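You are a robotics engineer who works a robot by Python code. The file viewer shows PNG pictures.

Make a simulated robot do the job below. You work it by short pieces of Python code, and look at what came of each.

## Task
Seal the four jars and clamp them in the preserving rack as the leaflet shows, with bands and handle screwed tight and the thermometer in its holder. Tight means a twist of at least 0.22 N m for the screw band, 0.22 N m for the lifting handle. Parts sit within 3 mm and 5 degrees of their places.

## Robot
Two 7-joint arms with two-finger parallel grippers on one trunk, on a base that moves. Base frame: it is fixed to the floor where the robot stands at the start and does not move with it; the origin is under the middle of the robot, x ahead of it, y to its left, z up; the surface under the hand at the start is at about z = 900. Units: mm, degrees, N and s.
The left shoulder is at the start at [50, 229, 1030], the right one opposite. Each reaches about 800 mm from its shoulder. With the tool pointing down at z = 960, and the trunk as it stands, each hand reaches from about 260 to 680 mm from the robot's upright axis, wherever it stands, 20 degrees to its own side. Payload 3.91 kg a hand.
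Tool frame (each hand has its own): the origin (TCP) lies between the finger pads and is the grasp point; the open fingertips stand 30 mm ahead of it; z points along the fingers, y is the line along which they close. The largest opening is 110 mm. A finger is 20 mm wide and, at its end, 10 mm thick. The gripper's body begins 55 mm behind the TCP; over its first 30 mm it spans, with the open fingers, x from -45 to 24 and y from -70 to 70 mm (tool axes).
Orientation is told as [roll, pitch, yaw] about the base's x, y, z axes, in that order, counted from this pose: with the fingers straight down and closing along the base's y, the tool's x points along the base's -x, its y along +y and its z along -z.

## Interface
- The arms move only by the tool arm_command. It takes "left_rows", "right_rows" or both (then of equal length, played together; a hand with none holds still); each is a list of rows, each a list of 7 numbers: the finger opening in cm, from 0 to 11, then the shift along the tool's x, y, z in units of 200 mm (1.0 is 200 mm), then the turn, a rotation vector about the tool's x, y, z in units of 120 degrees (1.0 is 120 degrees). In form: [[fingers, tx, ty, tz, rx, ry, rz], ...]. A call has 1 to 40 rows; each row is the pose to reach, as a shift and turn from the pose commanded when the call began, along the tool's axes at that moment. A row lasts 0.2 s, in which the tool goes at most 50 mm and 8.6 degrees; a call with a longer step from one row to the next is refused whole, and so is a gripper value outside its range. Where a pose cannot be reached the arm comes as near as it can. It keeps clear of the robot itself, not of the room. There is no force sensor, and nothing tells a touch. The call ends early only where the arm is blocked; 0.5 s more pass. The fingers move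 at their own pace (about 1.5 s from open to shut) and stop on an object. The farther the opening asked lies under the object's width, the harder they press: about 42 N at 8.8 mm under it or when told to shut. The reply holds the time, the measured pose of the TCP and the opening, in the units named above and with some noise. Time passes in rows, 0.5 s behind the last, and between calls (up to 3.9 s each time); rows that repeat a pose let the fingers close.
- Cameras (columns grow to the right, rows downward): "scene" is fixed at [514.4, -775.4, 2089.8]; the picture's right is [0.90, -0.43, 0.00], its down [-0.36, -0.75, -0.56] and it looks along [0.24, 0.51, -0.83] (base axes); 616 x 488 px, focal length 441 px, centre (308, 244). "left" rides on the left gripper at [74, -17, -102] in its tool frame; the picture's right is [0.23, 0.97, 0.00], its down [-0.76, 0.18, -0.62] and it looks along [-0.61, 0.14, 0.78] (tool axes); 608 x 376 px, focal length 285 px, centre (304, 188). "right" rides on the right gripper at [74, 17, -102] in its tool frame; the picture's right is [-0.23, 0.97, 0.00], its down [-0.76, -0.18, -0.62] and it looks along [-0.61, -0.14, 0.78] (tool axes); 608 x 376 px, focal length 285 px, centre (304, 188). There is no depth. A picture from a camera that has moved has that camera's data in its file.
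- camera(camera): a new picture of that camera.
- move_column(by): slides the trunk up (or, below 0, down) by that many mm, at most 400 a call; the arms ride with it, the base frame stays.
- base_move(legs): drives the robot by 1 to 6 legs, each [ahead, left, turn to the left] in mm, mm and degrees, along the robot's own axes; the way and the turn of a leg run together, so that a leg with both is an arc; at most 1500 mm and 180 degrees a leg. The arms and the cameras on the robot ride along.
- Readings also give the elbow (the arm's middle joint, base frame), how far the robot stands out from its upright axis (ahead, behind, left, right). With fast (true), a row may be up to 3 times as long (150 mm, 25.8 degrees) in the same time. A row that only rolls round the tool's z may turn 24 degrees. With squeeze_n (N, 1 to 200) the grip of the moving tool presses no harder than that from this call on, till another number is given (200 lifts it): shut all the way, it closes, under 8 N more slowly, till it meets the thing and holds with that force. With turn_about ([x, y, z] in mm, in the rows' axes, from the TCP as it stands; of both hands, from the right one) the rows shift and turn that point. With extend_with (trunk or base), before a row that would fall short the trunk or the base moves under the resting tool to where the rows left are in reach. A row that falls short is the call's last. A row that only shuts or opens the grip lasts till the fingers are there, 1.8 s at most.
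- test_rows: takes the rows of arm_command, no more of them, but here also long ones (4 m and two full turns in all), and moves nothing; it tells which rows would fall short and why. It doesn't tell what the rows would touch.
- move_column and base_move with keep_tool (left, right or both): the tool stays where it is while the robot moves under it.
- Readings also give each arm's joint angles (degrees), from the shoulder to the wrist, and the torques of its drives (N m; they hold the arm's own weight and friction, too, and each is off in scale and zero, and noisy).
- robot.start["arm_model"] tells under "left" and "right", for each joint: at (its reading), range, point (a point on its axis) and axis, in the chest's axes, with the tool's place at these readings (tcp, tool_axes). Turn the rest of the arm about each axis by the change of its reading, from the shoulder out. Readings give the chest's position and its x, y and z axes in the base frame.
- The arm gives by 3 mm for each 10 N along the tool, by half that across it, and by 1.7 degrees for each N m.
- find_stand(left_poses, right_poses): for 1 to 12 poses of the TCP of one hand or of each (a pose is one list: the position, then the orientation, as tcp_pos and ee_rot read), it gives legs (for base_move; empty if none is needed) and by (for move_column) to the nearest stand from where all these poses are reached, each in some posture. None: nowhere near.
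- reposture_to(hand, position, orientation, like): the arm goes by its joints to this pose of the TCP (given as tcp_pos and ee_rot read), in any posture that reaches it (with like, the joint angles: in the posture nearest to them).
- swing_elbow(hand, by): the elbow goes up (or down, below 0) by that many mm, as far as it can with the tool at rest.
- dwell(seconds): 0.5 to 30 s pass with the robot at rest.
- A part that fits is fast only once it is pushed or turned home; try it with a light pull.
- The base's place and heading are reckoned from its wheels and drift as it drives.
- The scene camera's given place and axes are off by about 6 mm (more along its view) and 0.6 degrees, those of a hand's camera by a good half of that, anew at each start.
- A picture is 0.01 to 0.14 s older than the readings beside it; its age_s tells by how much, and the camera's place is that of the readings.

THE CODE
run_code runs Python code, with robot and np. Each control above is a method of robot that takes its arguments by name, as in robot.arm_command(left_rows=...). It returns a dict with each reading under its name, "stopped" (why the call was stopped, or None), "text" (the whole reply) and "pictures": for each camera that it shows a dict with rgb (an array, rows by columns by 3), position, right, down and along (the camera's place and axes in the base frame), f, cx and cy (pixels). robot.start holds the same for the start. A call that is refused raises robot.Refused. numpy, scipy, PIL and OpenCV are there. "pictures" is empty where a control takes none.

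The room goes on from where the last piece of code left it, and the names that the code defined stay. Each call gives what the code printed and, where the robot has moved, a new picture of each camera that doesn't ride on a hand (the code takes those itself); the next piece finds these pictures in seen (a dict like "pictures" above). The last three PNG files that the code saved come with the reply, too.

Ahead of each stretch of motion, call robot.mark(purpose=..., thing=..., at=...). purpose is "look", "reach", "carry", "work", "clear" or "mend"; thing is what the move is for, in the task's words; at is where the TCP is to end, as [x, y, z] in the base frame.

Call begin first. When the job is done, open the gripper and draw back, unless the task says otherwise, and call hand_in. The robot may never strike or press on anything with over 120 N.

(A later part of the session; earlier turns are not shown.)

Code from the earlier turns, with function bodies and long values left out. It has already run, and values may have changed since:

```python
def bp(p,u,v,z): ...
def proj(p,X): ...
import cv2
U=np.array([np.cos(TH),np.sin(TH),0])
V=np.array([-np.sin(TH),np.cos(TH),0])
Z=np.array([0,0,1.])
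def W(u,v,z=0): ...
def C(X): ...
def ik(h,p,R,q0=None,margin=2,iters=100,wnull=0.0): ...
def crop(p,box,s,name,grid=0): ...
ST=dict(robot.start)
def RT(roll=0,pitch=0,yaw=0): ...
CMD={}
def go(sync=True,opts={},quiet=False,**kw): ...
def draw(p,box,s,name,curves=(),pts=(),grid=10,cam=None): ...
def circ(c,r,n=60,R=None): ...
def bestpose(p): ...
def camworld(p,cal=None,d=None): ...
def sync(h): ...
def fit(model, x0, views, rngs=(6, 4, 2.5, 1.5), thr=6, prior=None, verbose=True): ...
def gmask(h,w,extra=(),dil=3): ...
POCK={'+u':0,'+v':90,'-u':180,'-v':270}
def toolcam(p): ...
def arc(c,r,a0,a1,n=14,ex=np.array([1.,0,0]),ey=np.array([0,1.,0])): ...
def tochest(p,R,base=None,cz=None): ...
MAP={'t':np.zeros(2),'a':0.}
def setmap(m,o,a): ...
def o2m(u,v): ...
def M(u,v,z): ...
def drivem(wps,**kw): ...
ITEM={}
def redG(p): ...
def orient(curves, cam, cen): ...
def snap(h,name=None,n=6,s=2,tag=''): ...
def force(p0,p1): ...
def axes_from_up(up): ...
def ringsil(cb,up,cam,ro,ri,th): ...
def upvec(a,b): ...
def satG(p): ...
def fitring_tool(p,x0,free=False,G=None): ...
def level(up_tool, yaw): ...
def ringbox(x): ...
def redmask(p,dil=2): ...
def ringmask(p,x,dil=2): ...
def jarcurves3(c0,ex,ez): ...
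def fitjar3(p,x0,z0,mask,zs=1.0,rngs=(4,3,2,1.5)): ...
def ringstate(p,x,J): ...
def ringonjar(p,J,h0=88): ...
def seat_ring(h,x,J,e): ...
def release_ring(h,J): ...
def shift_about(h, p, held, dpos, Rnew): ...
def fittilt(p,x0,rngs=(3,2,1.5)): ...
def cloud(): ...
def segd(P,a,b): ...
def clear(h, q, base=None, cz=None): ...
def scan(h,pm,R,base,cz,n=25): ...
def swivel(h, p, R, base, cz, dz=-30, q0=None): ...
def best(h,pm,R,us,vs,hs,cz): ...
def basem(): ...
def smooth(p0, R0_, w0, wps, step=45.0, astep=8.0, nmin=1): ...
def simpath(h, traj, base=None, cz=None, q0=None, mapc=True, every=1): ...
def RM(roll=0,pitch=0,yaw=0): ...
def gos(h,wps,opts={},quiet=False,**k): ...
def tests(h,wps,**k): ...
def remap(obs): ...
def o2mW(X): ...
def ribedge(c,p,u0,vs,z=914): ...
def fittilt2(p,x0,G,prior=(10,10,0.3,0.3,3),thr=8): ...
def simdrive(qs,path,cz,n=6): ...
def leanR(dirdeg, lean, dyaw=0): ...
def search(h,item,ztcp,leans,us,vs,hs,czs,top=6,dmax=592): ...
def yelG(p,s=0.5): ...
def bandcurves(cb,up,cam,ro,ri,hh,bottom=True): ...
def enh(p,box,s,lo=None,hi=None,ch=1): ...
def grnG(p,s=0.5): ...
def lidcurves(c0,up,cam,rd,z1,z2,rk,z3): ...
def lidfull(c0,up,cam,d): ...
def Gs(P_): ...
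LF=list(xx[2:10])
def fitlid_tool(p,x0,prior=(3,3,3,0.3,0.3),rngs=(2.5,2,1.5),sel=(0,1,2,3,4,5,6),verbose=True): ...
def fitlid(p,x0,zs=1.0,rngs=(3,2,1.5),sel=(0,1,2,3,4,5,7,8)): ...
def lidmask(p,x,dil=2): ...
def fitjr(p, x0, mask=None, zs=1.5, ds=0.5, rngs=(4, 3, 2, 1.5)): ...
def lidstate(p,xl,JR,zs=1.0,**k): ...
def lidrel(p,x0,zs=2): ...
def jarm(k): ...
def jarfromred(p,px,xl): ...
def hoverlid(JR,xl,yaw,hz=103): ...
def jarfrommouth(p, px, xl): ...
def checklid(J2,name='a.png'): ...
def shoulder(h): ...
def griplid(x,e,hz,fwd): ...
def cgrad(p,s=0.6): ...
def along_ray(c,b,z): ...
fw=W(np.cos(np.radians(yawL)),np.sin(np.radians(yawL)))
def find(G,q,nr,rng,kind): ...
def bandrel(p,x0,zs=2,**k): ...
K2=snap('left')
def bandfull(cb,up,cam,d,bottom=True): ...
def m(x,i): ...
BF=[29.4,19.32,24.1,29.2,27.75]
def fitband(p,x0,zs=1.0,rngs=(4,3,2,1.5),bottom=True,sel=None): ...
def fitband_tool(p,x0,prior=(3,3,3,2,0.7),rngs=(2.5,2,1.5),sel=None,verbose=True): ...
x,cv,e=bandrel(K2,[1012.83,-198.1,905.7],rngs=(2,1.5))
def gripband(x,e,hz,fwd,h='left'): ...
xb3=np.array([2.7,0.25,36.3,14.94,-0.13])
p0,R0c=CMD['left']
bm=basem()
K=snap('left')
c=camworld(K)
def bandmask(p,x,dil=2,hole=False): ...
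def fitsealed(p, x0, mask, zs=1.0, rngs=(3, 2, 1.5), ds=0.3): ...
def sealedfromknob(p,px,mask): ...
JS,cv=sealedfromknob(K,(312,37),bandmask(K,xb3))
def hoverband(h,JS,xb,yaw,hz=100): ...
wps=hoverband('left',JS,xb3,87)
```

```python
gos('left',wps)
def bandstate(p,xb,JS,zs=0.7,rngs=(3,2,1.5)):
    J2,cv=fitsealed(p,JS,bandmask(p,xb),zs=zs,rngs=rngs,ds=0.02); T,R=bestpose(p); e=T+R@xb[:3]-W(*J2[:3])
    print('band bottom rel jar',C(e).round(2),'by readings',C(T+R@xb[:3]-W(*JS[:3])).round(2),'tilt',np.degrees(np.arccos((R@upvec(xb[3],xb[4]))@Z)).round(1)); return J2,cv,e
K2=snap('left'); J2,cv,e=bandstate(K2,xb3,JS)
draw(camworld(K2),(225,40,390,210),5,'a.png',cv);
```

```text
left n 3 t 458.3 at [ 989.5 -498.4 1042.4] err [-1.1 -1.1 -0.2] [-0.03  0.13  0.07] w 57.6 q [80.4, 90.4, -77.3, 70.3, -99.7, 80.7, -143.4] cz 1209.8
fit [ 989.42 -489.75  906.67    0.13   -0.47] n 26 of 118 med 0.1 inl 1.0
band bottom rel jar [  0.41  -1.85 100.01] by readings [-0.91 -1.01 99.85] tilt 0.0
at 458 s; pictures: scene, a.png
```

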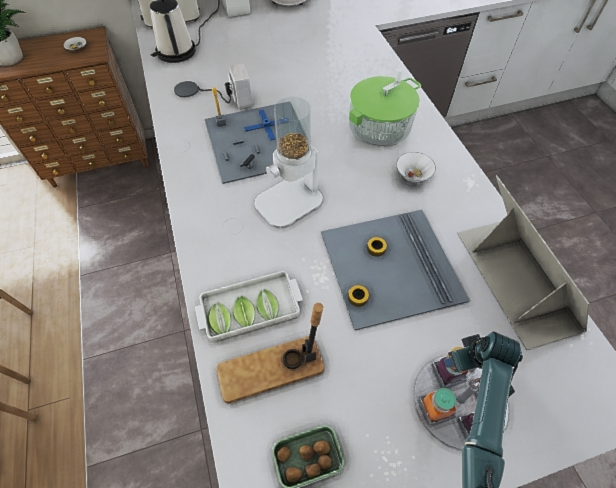

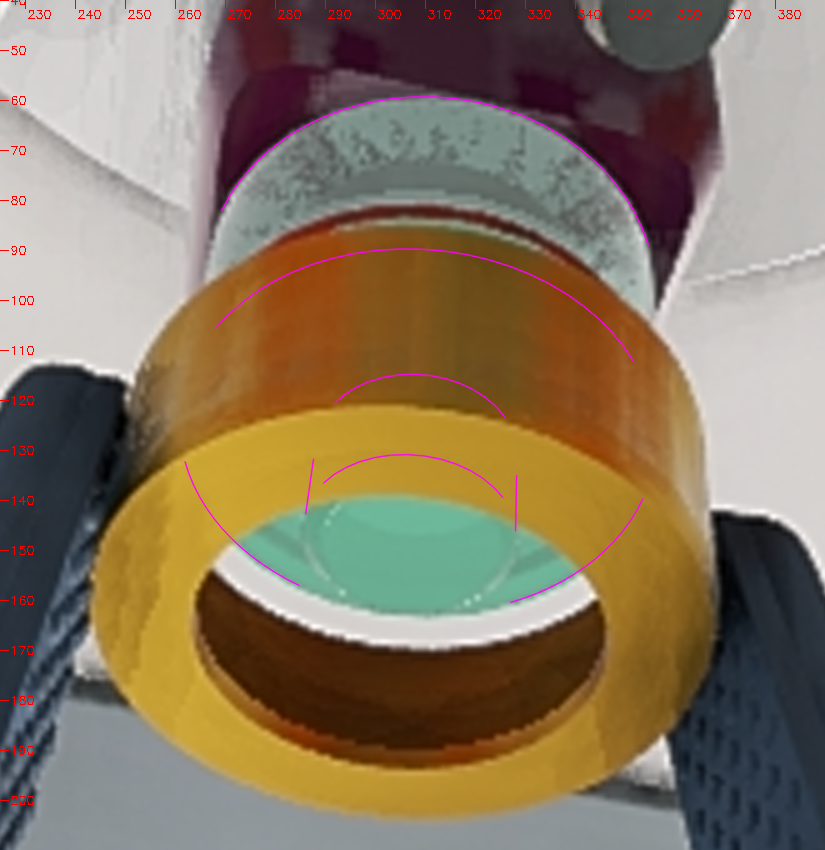

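```python
p0,R0c=CMD['left']; tgt=p0+W(-0.35,1.35,-19)
go(sync=False,left=[dict(p=tgt+Z*15.5,n=1),dict(p=tgt,n=3)])
K3=snap('left'); T,R=bestpose(K3); print('by readings',C(T+R@xb3[:3]-W(*J2[:3])).round(2),force(K2,K3))
xt,cv=fitband_tool(K3,xb3,prior=(2,2,2,3,1))
crop(K3,(225,50,390,215),5,'a.png');
```

```text
left n 4 t 459.4 at [ 990.  -496.2 1026.1] err [-0.2 -0.2  2.5] [0.46 0.01 0.04] w 57.3 q [78.4, 90.2, -78.6, 70.1, -98.9, 77.4, -143.1] cz 1209.5
by readings [ 1.26  0.07 83.31] [2.  2.3 3. ]
fit [ 3.43  0.47 36.34 20.17 -0.96] n 113 of 138 med 0.26 inl 0.94
at 459 s; pictures: scene, a.png
```

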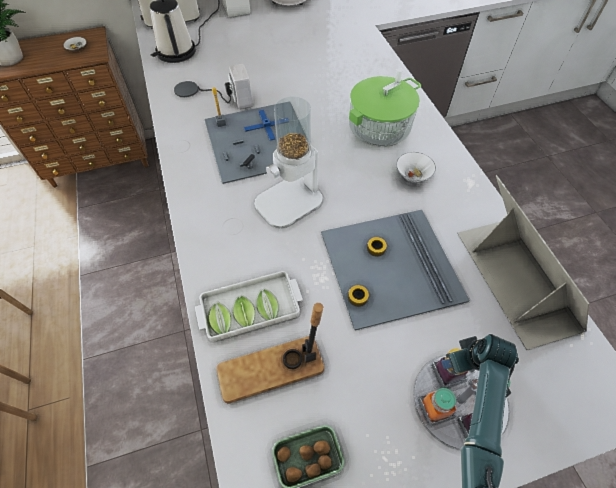

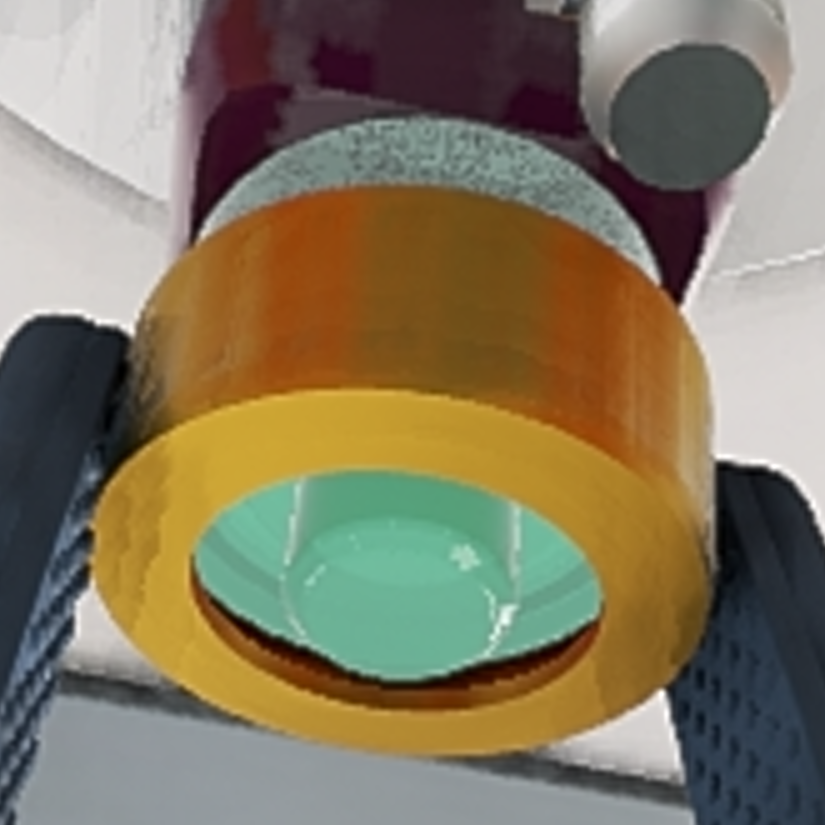

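```python
J3,cv=fitsealed(K3,J2,bandmask(K3,xt,hole=True),zs=1.0,ds=0.3); T,R=bestpose(K3)
print('band rel jar',C(T+R@xt[:3]-W(*J3[:3])).round(2),'up',C(R@upvec(*xt[3:5])).round(3))
cw=camworld(K3); cvb=[ (T+(R@P.T).T) for P in [P for P,k in bandfull(xt[:3],upvec(*xt[3:5]),toolcam(K3),BF)]]
draw(cw,(225,50,390,215),6,'a.png',cv+cvb);
J2b,cv=fitsealed(K2,J2,bandmask(K2,xb3,hole=True),zs=1.0,ds=0.3); xt2,_=fitband_tool(K2,xb3,prior=(2,2,2,0.3,0.3)); T2,R2=bestpose(K2)
print('before: band rel jar',C(T2+R2@xt2[:3]-W(*J2b[:3])).round(2))
```

```text
fit [ 990.68 -490.9   908.09   -0.15   -0.67] n 59 of 118 med 0.27 inl 0.92
band rel jar [-0.26  0.53 81.65] up [0.019 0.083 0.996]
fit [ 989.45 -490.03  907.24    0.12   -0.32] n 36 of 118 med 0.1 inl 1.0
fit [ 2.66  0.26 36.46 14.84 -0.17] n 118 of 138 med 0.36 inl 0.94
before: band rel jar [ 0.37 -1.48 99.3 ]
at 459 s; pictures: a.png
```

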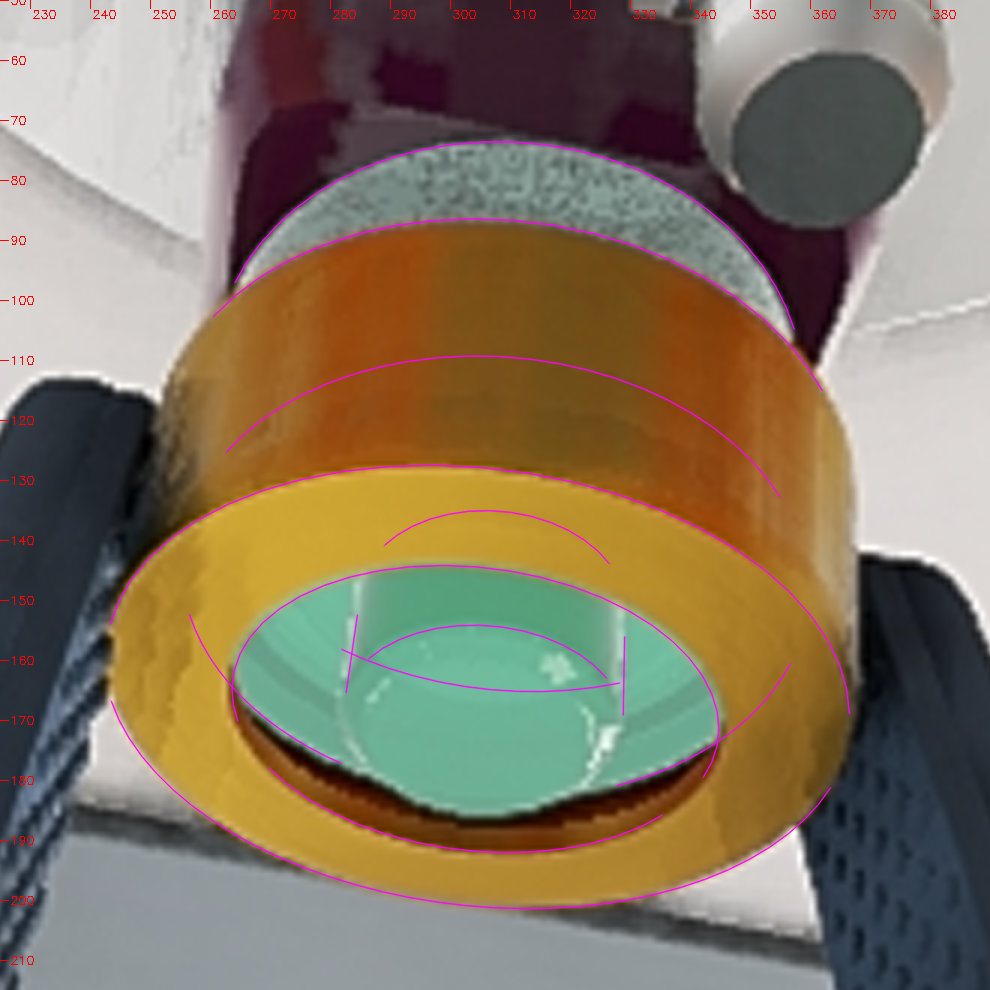

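```python
Rn=level(upvec(*xt[3:5]),87)
wp=shift_about('left',K3,xt[:3],W(0.3,-0.7,1.5),Rn)
go(sync=False,left=[dict(wp,n=2),dict(p=wp['p']-Z*3.5,n=2)])
def bandnow(K,xt,J,name='a.png'):
    xt,_=fitband_tool(K,xt,prior=(2,2,2,3,1),rngs=(4,3,2,1.5))
    J3,cv=fitsealed(K,J,bandmask(K,xt,hole=True),zs=0.7,ds=0.3); T,R=bestpose(K)
    e=C(T+R@xt[:3]-W(*J3[:3])); up=C(R@upvec(*xt[3:5])); print('band rel jar',e.round(2),'tilt',np.degrees(up[:2]).round(1),'abs z',(T+R@xt[:3])[2].round(1))
    cvb=[(T+(R@P.T).T) for P,k in bandfull(xt[:3],upvec(*xt[3:5]),toolcam(K),BF)]
    if name: draw(camworld(K),(222,50,387,215),5,name,cv+cvb)
    return xt,J3,e,up
K4=snap('left'); xt,J4,e,up=bandnow(K4,xt,J3); print(force(K2,K4))
```

```text
left n 4 t 460.4 at [ 989.4 -498.7 1023.9] err [-0.4  0.9  3. ] [0.17 0.1  0.05] w 57.3 q [77.1, 93.5, -79.6, 76.1, -100.9, 71.9, -139.0] cz 1209.5
fit [ 3.06  0.46 36.83 19.36 -0.91] n 104 of 138 med 0.2 inl 0.92
fit [ 989.71 -491.78  908.75    0.2    -0.54] n 49 of 118 med 0.26 inl 0.9
band rel jar [ 0.2   1.89 79.14] tilt [ 0.  -0.6] abs z 987.9
[2.2 3.8 4.3]
at 460 s; pictures: scene, a.png
```

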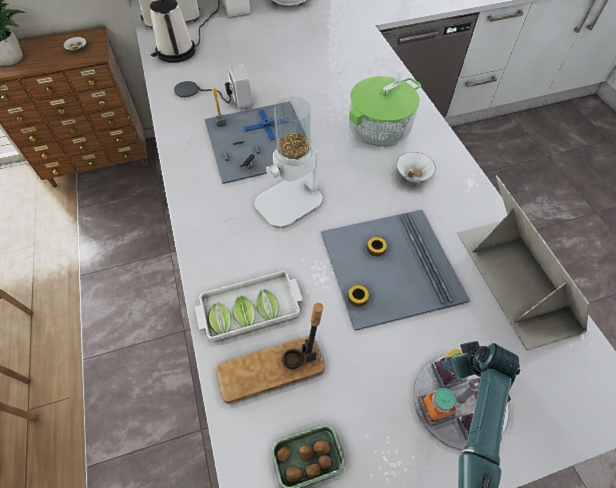

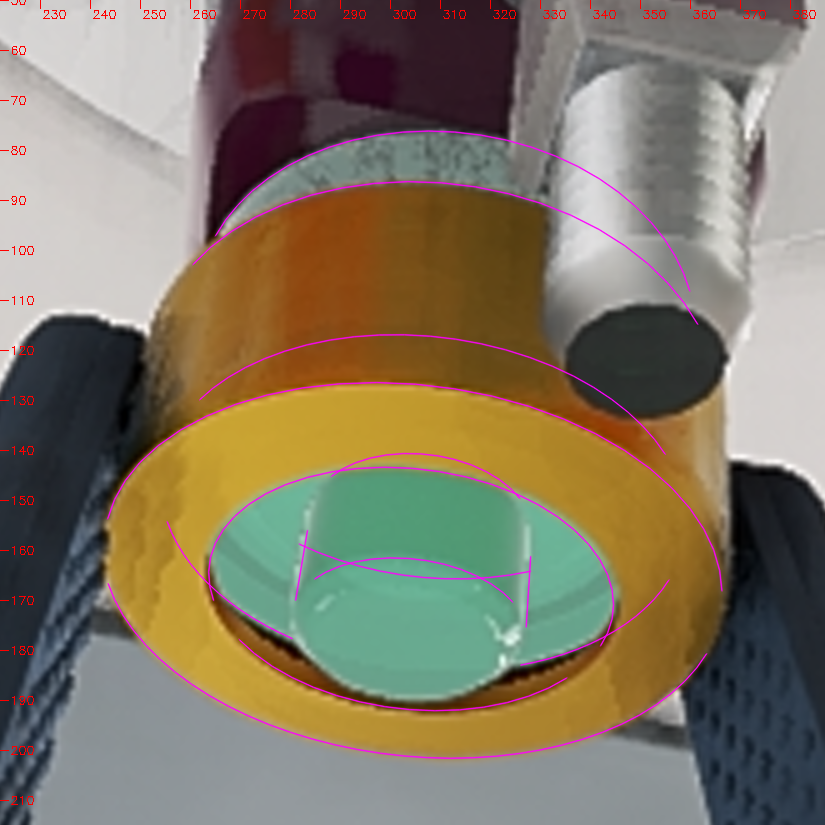

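```python
KP4=K4
p0,R0c=CMD['left']
robot.mark(purpose='clear',thing='screw band',at=(p0+Z*75).round().tolist())
go(sync=False,left=[dict(p=p0+Z*1.5,w=76,n=3),dict(p=p0+Z*30-V*3,n=1),dict(p=p0+Z*70-V*8,R=RT(0,-15,87),w=78,n=2)])
K5=snap('left'); c=camworld(K5)
def fitbandtilt(p,x0,rngs=(4,3,2,1.5),prior=(5,5,5,5,5),sel=(0,1,2,3,5)):
    c=camworld(p)
    def m(x,i):
        up=Z+U*np.tan(np.radians(x[3]))+V*np.tan(np.radians(x[4])); up/=np.linalg.norm(up); L=bandfull(W(*x[:3]),up,c,BF); return [L[j] for j in sel]
    x=fit(m,list(x0),[(c,cgrad(p),gmask(p['h'],p['w'],[],1))],rngs=rngs,thr=8,prior=list(prior)); return x,[P for P,k in m(x,0)]
x,cv=fitbandtilt(K5,[989.8,-490,988,0,0])
draw(c,(240,0,390,140),6,'a.png',cv);
```

```text
left n 6 t 462.7 at [ 989.1 -509.  1091.9] err [-0.8 -1.3  1. ] [-0.1   0.01 -0.15] w 78.2 q [82.3, 90.8, -69.8, 72.5, -102.5, 90.0, -143.6] cz 1210.5
fit [ 990.41 -492.28  989.66   -0.45    0.91] n 116 of 126 med 0.32 inl 0.89
at 463 s; pictures: scene, a.png
```

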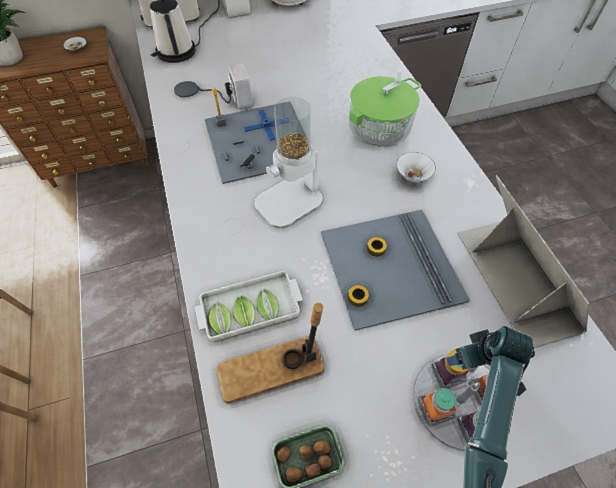

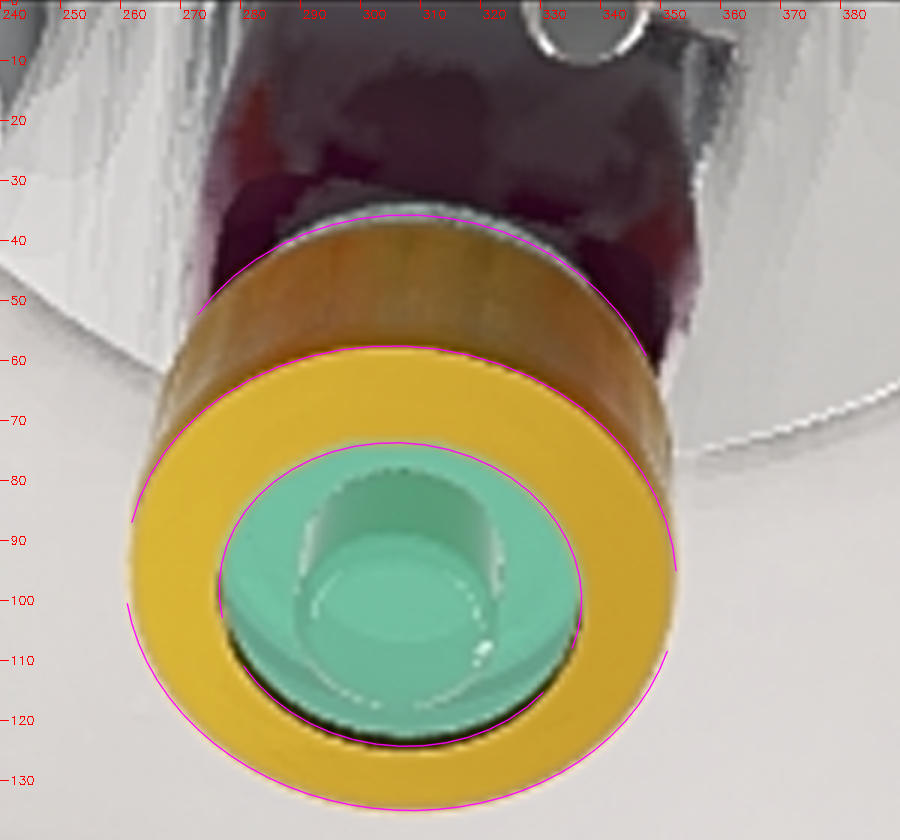

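```python
setmap(jarm('+v'),[990.2,-490.3],MAP['a']); print(basem())
robot.mark(purpose='reach',thing='screw band',at=M(*ITEM['band4'],943).round().tolist())
simdrive({'left':ST['left_joint angles']},[basem(),(1010,-1035,31)],1210,4)
drivem([(1010,-1035,31)])
K=snap('left'); c=camworld(K)
draw(c,(0,0,608,376),2,'a.png',pts=[M(*ITEM[k],z) for k,z in [('band2',931),('band4',931),('mA',907),('mB',907),('mC',907),('mD',907)]],grid=50);
```

```text
(np.float64(1136.272268051142), np.float64(-1250.187914072281), np.float64(31.02587816028376))
[ 1105. -1196.    31.] [('left', [1061.0, -415.0, 1092.0], [253.0, 167.0, 115.0, 115.0, 107.0])]
[ 1073. -1143.    31.] [('left', [1029.0, -362.0, 1092.0], [250.0, 185.0, 154.0, 153.0, 126.0])]
[ 1042. -1089.    31.] [('left', [998.0, -308.0, 1092.0], [247.0, 174.0, 177.0, 145.0, 164.0])]
[ 1010. -1035.    31.] [('left', [966.0, -254.0, 1092.0], [190.0, 117.0, 139.0, 112.0, 187.0])]
legs [[2.6, 249.5, -0.03]]
t 465.4 base uvh [  906.4 -1069.6] 30.85 chest z 1209.7 out [423.0, 295.0, 734.0, 544.0]
  left [ 864.6 -290.3 1091.1] [ -0.3 -14.7  86.8] w 78.2 q [82.3, 90.8, -69.9, 72.5, -102.5, 90.0, -143.6]
  right [ 1355.5 -1079.8  1168. ] [-0.2 -3.8 30.8] w 58.6 q [117.4, 58.7, -93.1, 117.1, -71.3, 99.5, -120.3]
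map [ 1009. -1030.]
at 465 s; pictures: scene, a.png
```

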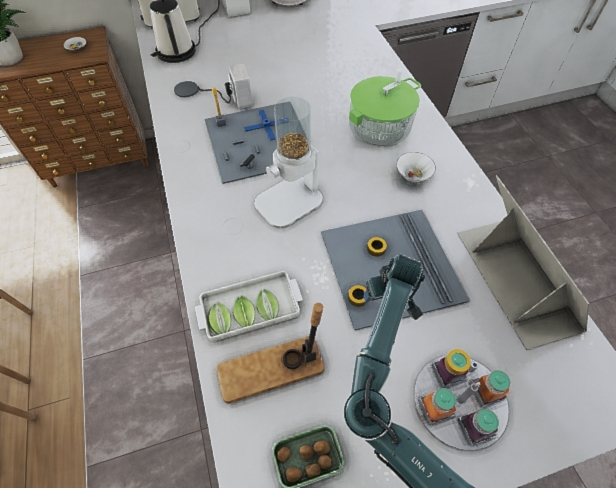

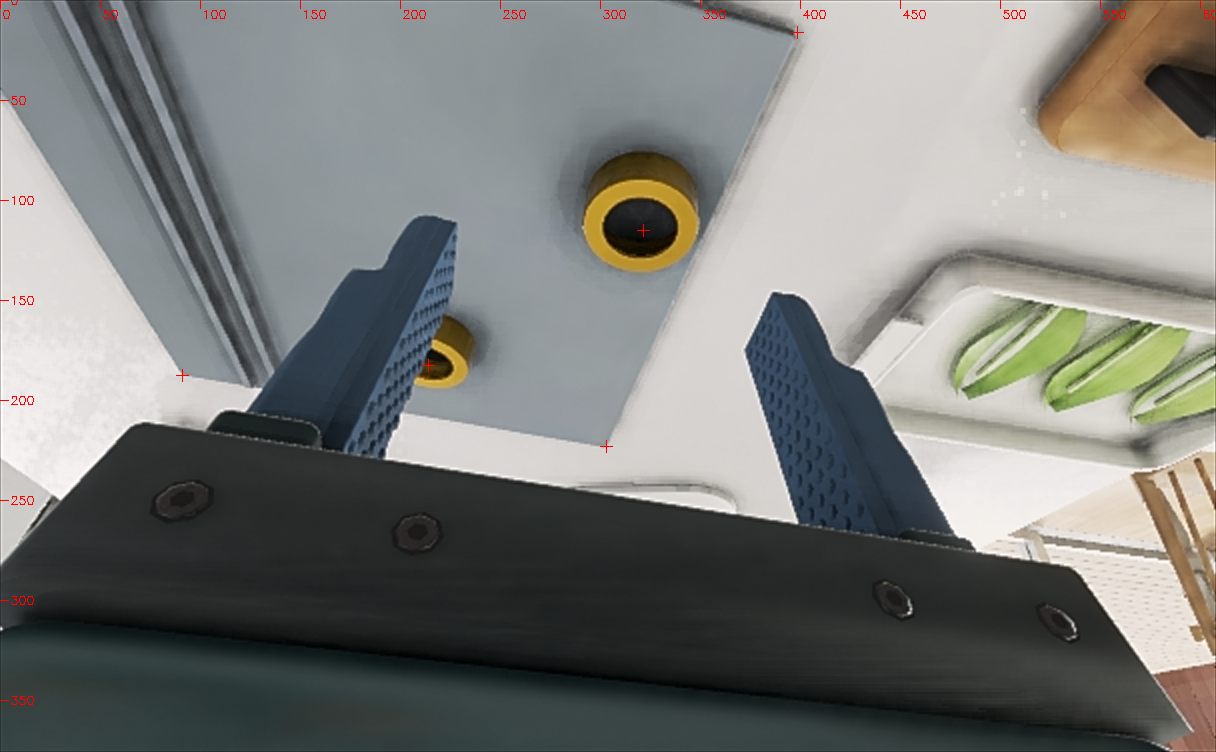

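```python
X=C(bp(c,320.5,114.5,931)); b4,cv=fitband(K,[X[0],X[1],907],0.5); b4=along_ray(c,b4,906.7); print(b4)
setmap(ITEM['band4'],b4[:2],MAP['a']); print(basem())
sync('left'); sh=shoulder('left'); d=C(W(*b4)-sh); yawL=np.degrees(np.arctan2(d[1],d[0])); print(C(sh),d,yawL)
fw=W(np.cos(np.radians(yawL)),np.sin(np.radians(yawL)))
ln=14.5; Rg=RT(0,-ln,yawL); hz=4.5+10*np.sin(np.radians(ln)); pg=W(b4[0],b4[1],907+hz)+fw*1.5-Rg@[0,0,30]
print('wrist dist',np.linalg.norm(pg-Rg@[0,0,190]-sh))
wps=[dict(p=pg+Z*62-fw*20+U*4,R=Rg,w=78),dict(p=pg+Z*10,R=Rg,step=26)]
simpath('left',smooth(*CMD['left'],78,wps+[dict(p=pg)])); r=tests('left',wps+[dict(p=pg)])
if 'every row' in r['text']:
    gos('left',wps)
    K2=snap('left'); x,cv,e=bandrel(K2,b4)
    draw(camworld(K2),(210,50,410,230),4,'a.png',cv);
```

```text
fit [ 843.04 -198.74  904.17] n 136 of 138 med 0.12 inl 0.99
[ 843.38449624 -200.70401612  906.7       ]
(np.float64(1006.9025333575005), np.float64(-1029.7160868901067), np.float64(31.02587816028376))
[ 830.65074964 -849.33406574 1209.48459607] [  12.7337466   648.63004962 -302.78459607] 88.87532773074778
wrist dist 600.8605102150497
0 [ 856. -263. 1058.] [  80.   88.  -72.   64. -101.   84. -148.] 0.0 [178.  96. 130. 112. 175.]
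1 [ 850. -241. 1029.] [  78.   84.  -74.   55. -100.   79. -152.] 0.0 [174.  89. 126. 118. 173.]
2 [ 847. -226. 1004.] [  76.   80.  -75.   47.  -98.   75. -155.] 0.0 [172.  90. 128. 124. 174.]
3 [ 845. -216.  984.] [  74.   77.  -76.   40.  -96.   73. -159.] 0.0 [173.  93. 131. 130. 174.]
4 [ 844. -208.  966.] [  72.   73.  -76.   33.  -94.   70. -162.] 0.0 [177.  98. 134. 135. 175.]
5 [ 843. -207.  943.] [  69.   71.  -76.   29.  -92.   67. -164.] 0.0 [175. 103. 137. 137. 177.]
6 rows: every row is in reach
left n 5 t 467.4 at [ 843.3 -204.8  955.4] err [0.1 1.9 2.4] [ 0.1   0.09 -0.2 ] w 78.2 q [70.1, 71.2, -73.8, 28.7, -94.7, 69.1, -164.6] cz 1210.4
fit [ 844.31 -199.7   906.  ] n 137 of 138 med 0.22 inl 0.99
band in tool [ 6.94 -0.18 48.65] tip rel band [-0.1  2.  19.8]
at 467 s; pictures: scene, a.png
```

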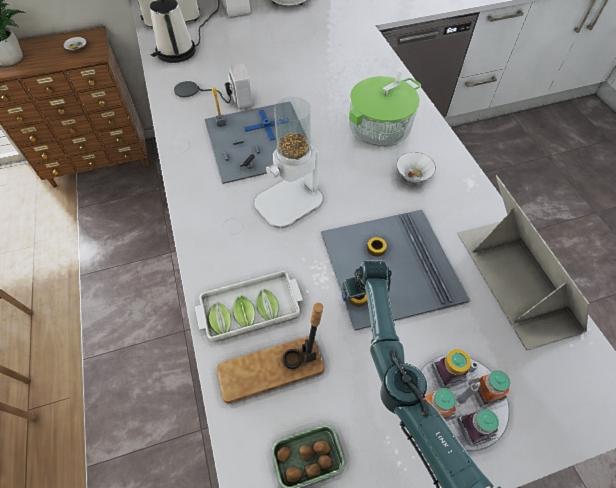

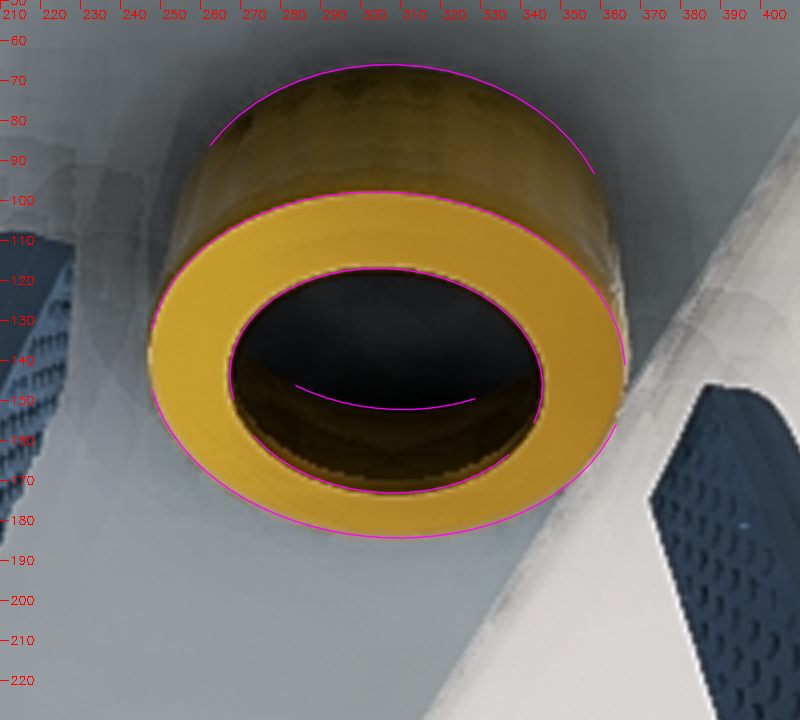

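```python
K3,xb4=gripband(x,e,7.5,fw*1.2)
```

```text
left n 7 t 469.9 at [ 842.8 -206.8  942.7] err [-0.6  0.7  2. ] [0.11 0.29 0.25] w 58.8 q [68.0, 70.9, -73.8, 28.5, -93.5, 67.6, -164.0] cz 1210.4
fit [ 842.74 -199.97  906.32] n 123 of 138 med 0.23 inl 1.0
band in tool [ 2.52  0.17 36.92] tip rel band [0.2 0.7 7.3]
[ 2.52  0.17 36.92 14.57  0.25]
at 470 s; pictures: scene, a.png
```

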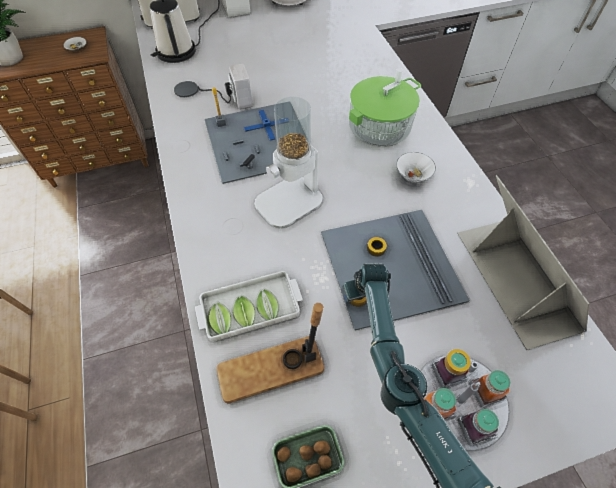

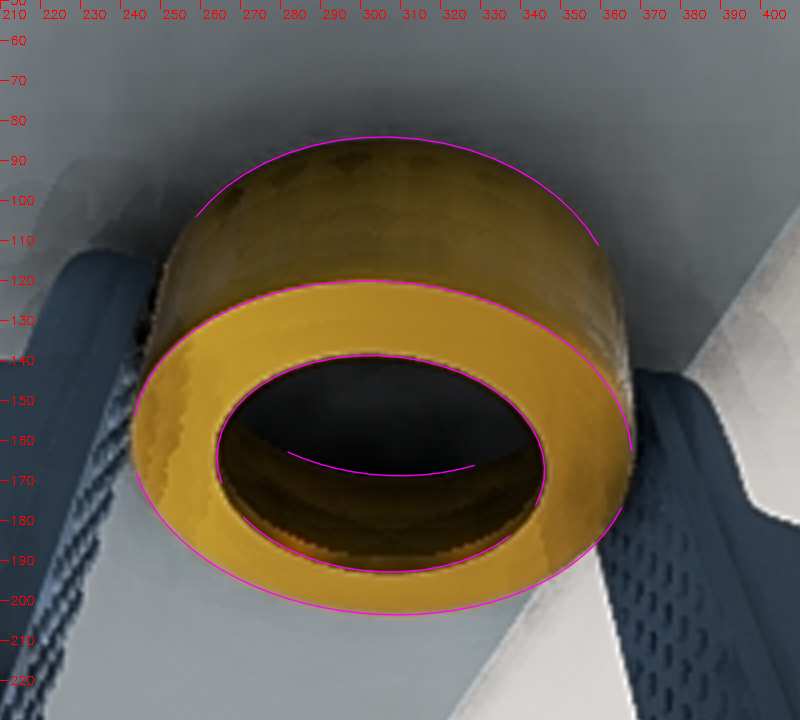

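```python
xb4=np.array([2.95,0.17,36.4,14.57,0.25])
p0,R0c=CMD['left']
HP=(1035,-470,1112)
wps=[dict(p=p0+Z*45-fw*4),dict(p=M(985,-270,1085),R=RM(0,-10,80)),dict(p=M(*HP),R=RM(0,-8,68))]
q=simpath('left',smooth(p0,R0c,40,wps)); tests('left',wps)
b0=np.array(basem()); b1=np.array([1012,-1042,90])
for t in np.linspace(0,1,9)[1:]:
    b=b0*(1-t)+b1*t; pc,Rc=tochest(W(*HP),RT(0,-8,68),b,1210); q,e_=ik('left',pc,Rc,q)
    print(b.round(),q.round(),round(e_,1),clear('left',q,b,1210),clear('right',ST['right_joint angles'],b,1210),pc.round())
```

```text
0 [ 843. -211.  981.] [  73.   75.  -74.   36.  -97.   72. -161.] 0.0 [175.  93. 130. 130. 172.]
1 [ 848. -223. 1015.] [  77.   79.  -73.   43.  -99.   78. -160.] 0.0 [172.  90. 128. 127. 170.]
2 [ 861. -250. 1048.] [  80.   83.  -72.   55. -101.   84. -155.] 0.0 [173.  96. 135. 124. 176.]
3 [ 877. -283. 1073.] [  82.   87.  -71.   66. -100.   90. -151.] 0.0 [177. 110. 146. 126. 189.]
4 [ 889. -316. 1087.] [  83.   90.  -70.   75.  -99.   93. -147.] 0.0 [183. 125. 158. 132. 202.]
5 [ 899. -350. 1095.] [  83.   93.  -70.   85.  -97.   95. -143.] 0.0 [190. 140. 171. 142. 185.]
6 [ 909. -386. 1102.] [  83.   95.  -70.   94.  -95.   97. -139.] 0.0 [197. 158. 189. 158. 170.]
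7 [ 919. -425. 1107.] [  84.   97.  -69.  102.  -92.   98. -134.] 0.0 [204. 176. 166. 149. 160.]
8 [ 928. -466. 1111.] [  85.   99.  -69.  111.  -90.  100. -129.] 0.0 [210. 194. 145. 126. 155.]
9 [ 936. -510. 1112.] [  85.  100.  -68.  120.  -87.  100. -123.] 0.0 [213. 204. 130. 109. 159.]
10 rows: every row is in reach
[ 1008. -1032.    38.] [  85.   86.  -67.  115.  -90.  102. -122.] 0.0 [207. 203. 129. 109. 159.] [617. 515. 491. 456. 530.] [370. 423. -98.]
[ 1008. -1033.    46.] [  85.   73.  -67.  110.  -92.  103. -122.] 0.0 [208. 203. 129. 109. 159.] [598. 464. 437. 404. 481.] [422. 374. -98.]
[ 1009. -1035.    53.] [  86.   60.  -68.  103.  -95.  104. -124.] 0.0 [216. 202. 129. 109. 159.] [577. 414. 384. 354. 434.] [467. 318. -98.]
[ 1010. -1036.    61.] [  87.   48.  -70.   96.  -97.  103. -127.] 0.0 [231. 202. 129. 109. 159.] [554. 367. 333. 308. 390.] [505. 256. -98.]
[ 1010. -1038.    68.] [  89.   36.  -72.   87.  -98.  102. -131.] 0.0 [250. 202. 129. 109. 159.] [530. 325. 288. 270. 350.] [535. 191. -98.]
[ 1011. -1039.    75.] [  90.   25.  -73.   78.  -99.  101. -136.] 0.0 [274. 202. 129. 109. 159.] [476. 291. 250. 242. 319.] [556. 121. -98.]
[ 1011. -1041.    83.] [  91.   13.  -74.   67. -100.   99. -142.] 0.0 [302. 202. 129. 109. 159.] [413. 269. 225. 213. 298.] [569.  50. -98.]
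[ 1012. -1042.    90.] [  93.    0.  -75.   55. -101.   97. -149.] 0.0 [311. 202. 129. 109. 159.] [349. 259. 215. 191. 290.] [572. -23. -98.]
at 470 s; pictures: scene
```

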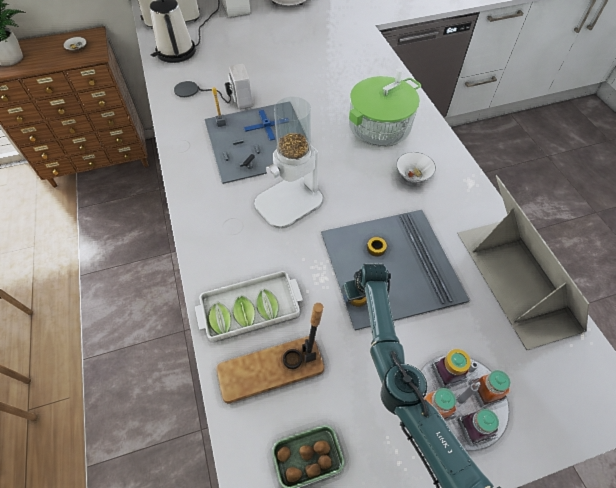

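```python
robot.mark(purpose='carry',thing='screw band',at=M(*jarm('-u'),1022).round().tolist())
gos('left',wps)
drivem([(1012,-1042,90)],keep_tool='left')
K=snap('left'); c=camworld(K)
draw(c,(0,0,608,376),2,'a.png',[circ(M(*jarm(k),1002.5),25.33) for k in POCK],grid=50);
```

```text
left n 10 t 472.4 at [ 938.  -512.6 1111.2] err [ 1.8 -2.6 -0.8] [-0.02  0.22  0.05] w 58.8 q [82.8, 99.5, -65.1, 119.9, -86.9, 100.7, -122.5] cz 1208.0
legs [[-8.3, -10.6, 58.97]]
t 480.9 base uvh [  910.6 -1085.4] 89.35 chest z 1210.4 out [612.0, 295.0, 295.0, 546.0]
  left [ 942.  -512.7 1111.4] [-0.1 -8.  67.4] w 58.8 q [93.5, 0.0, -76.4, 54.1, -99.4, 96.2, -148.7]
  right [1152.6 -704.  1168.3] [ 0.  -3.9 89.4] w 58.6 q [117.2, 58.7, -93.0, 117.2, -71.4, 99.4, -120.3]
map [ 1011. -1045.]
at 481 s; pictures: scene, a.png
```

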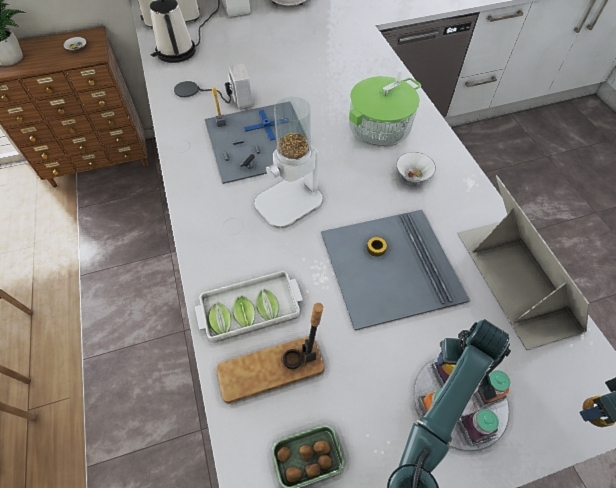

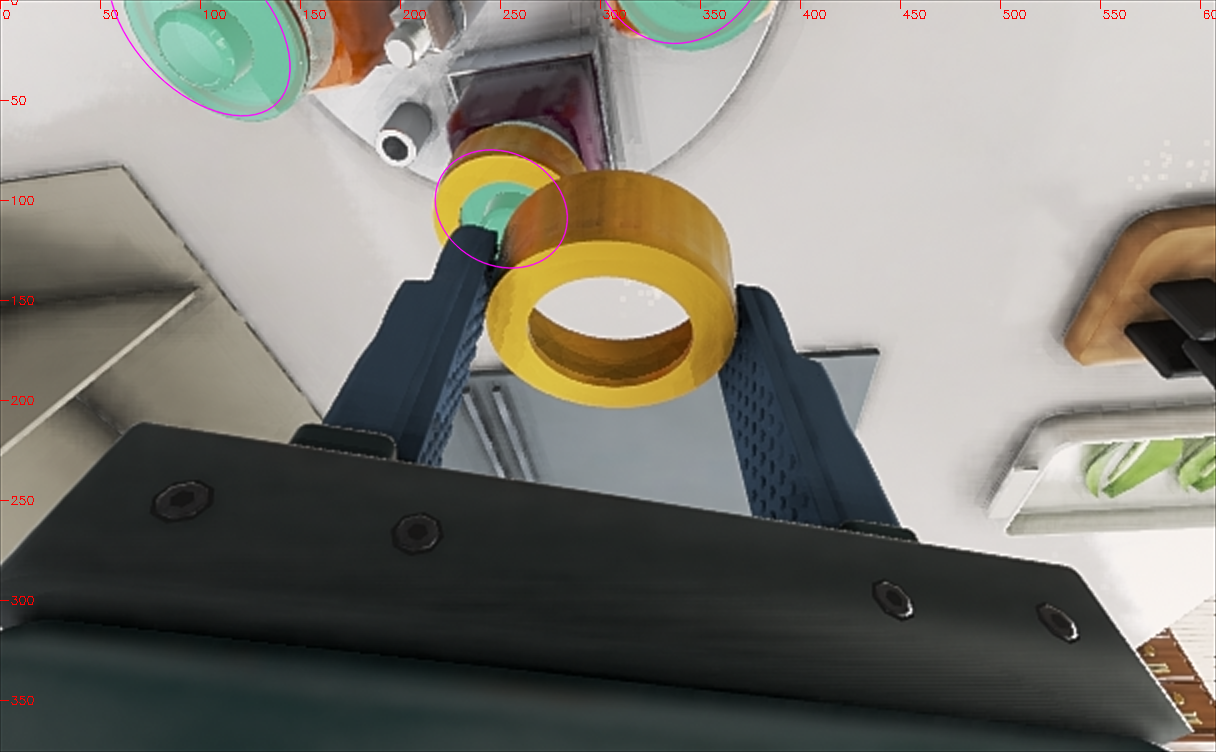

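```python
X=C(bp(c,197.5,74,940)); print(o2m(*X[:2]),ITEM['rack']+[66,66])
setmap(ITEM['rack']+[66,66],X[:2],MAP['a']); print(basem())
sync('left'); yawL=68
Rp=level(upvec(*xb4[3:5]),yawL)
P=M(*jarm('-u'),907)-Rp@xb4[:3]
gos('left',[dict(p=P+Z*131,R=Rp,step=28)])
K=snap('left'); c=camworld(K)
draw(c,(220,0,400,200),5,'a.png',[circ(M(*jarm('-u'),1002.5),25.33)]);
```

```text
[1151.64162786 -456.47249884] [1156.674573   -458.48516404]
(np.float64(1016.1502219197633), np.float64(-1047.498214286037), np.float64(89.52587816028375))
left n 3 t 482.0 at [ 911.6 -568.6 1074.1] err [ 1.1 -0.2  0.1] [-0.05  0.06 -0.21] w 58.8 q [87.5, 15.4, -78.1, 86.6, -104.3, 91.6, -132.1] cz 1210.4
at 482 s; pictures: scene, a.png
```

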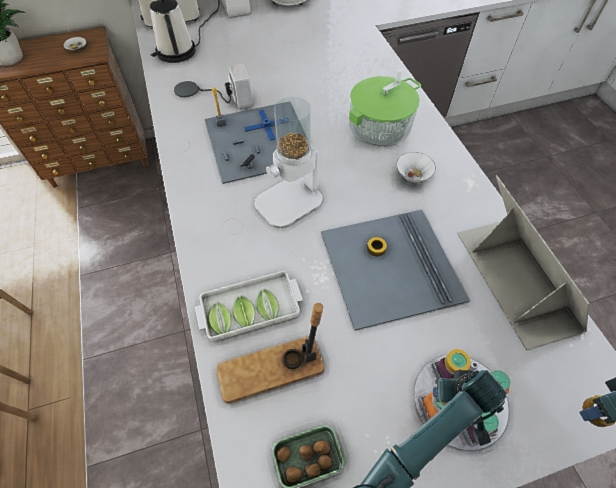

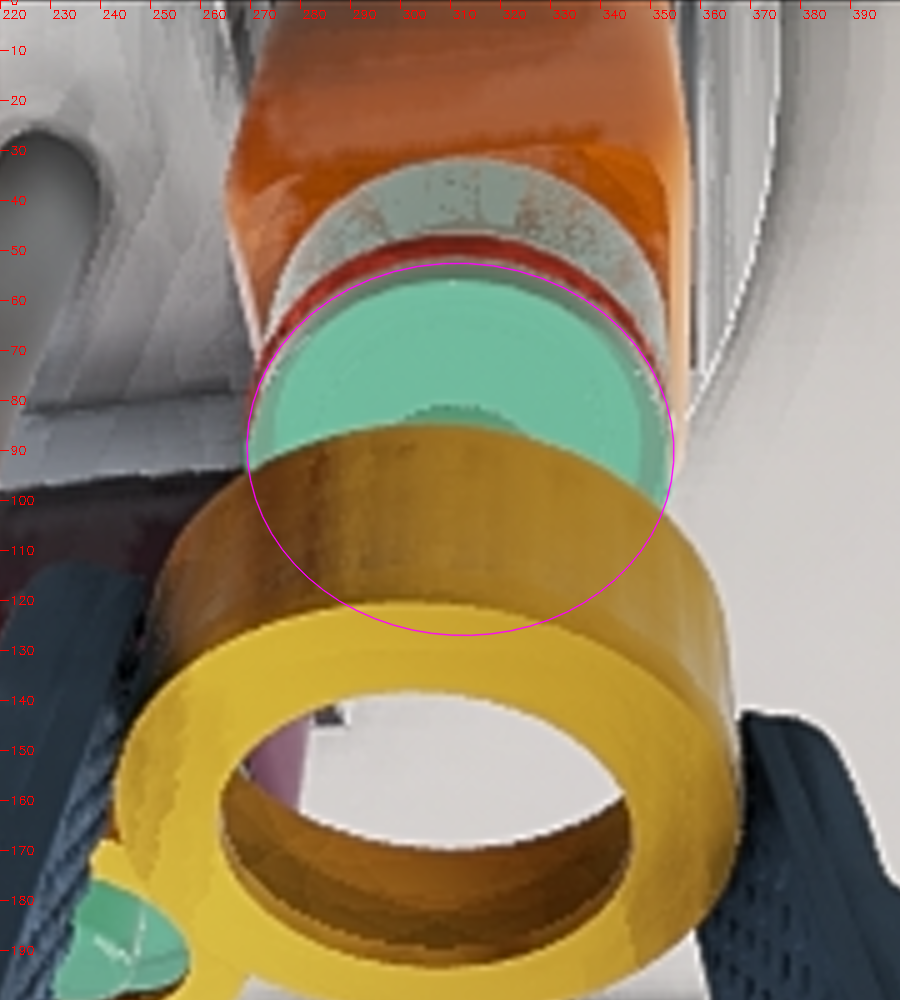

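```python
JS,cv=sealedfromknob(K,(312,81),bandmask(K,xb4))
draw(c,(255,20,375,120),5,'b.png',cv)
T,R=bestpose(K); e=T+R@xb4[:3]-W(*JS[:3]); print(C(e))
p0,R0c=CMD['left']
if abs(JS[2]-907)<2 and np.linalg.norm(e[:2])<5:
    go(sync=False,left=[dict(p=p0-e+Z*116,n=1),dict(p=p0-e+Z*99,n=1)])
    K2=snap('left')
    J2,cv=fitsealed(K2,JS,bandmask(K2,xb4,hole=True),zs=0.5,ds=0.1); T,R=bestpose(K2); e=T+R@xb4[:3]-W(*J2[:3]); print(C(e).round(2),C(T+R@xb4[:3]-W(*JS[:3])).round(2))
    draw(camworld(K2),(225,40,390,210),5,'a.png',cv);
```

```text
fit [ 912.79 -560.5   906.5     0.19    0.17] n 45 of 118 med 0.13 inl 1.0
[  0.48164448  -2.29405533 131.05678228]
left n 2 t 482.8 at [ 911.3 -565.1 1041.5] err [ 1.3  1.  -0.4] [-0.05  0.06 -0.21] w 58.8 q [84.7, 15.7, -80.2, 86.4, -106.7, 88.5, -132.2] cz 1210.4
fit [ 913.08 -561.05  907.12    0.22    0.2 ] n 35 of 118 med 0.12 inl 0.97
[ 0.02  1.64 98.18] [ 0.32  1.09 98.81]
at 483 s; pictures: scene, b.png, a.png
```

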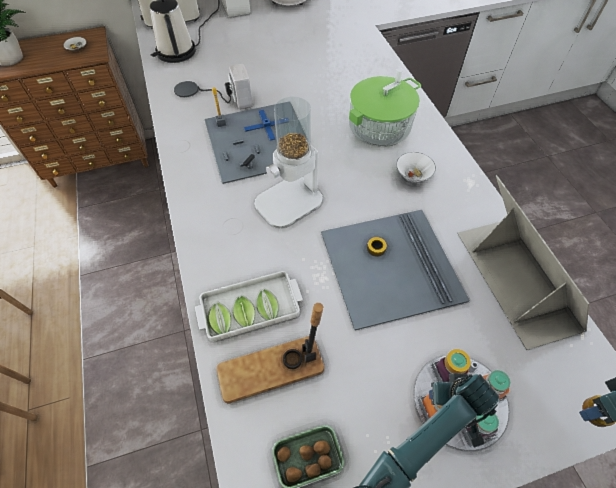

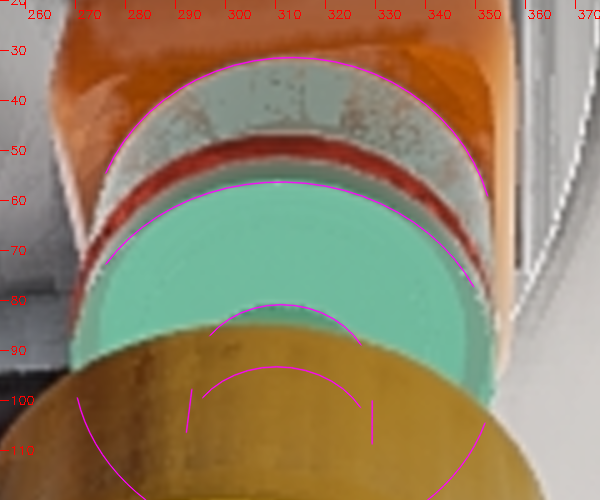

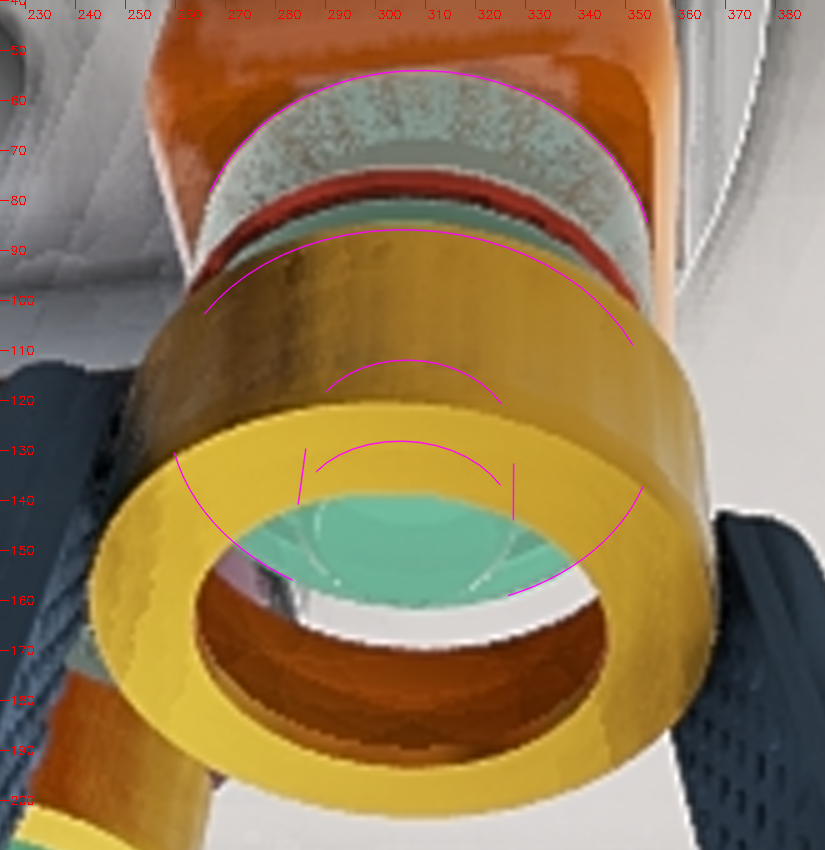

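```python
p0,R0c=CMD['left']; tgt=p0+W(-0.3,-2.1,-17.8)
go(sync=False,left=[dict(p=tgt+Z*16.5,n=1),dict(p=tgt,n=3)])
K3=snap('left'); xt,J3,e,up=bandnow(K3,xb4,J2); print(force(K2,K3))
```

```text
left n 4 t 484.0 at [ 910.4 -568.5 1025.3] err [ 0.7 -0.3  1.2] [-0.09 -0.03 -0.23] w 58.8 q [83.1, 16.2, -81.2, 87.2, -108.0, 86.9, -131.7] cz 1210.4
fit [ 2.3   0.01 37.06 14.53  0.26] n 113 of 138 med 0.23 inl 0.91
fit [ 912.55 -561.71  907.47   -0.23    0.39] n 53 of 118 med 0.18 inl 0.92
band rel jar [ 0.3   0.12 80.57] tilt [-0.1  0. ] abs z 988.0
[-0.5  0.7  0.6]
at 484 s; pictures: scene, a.png
```

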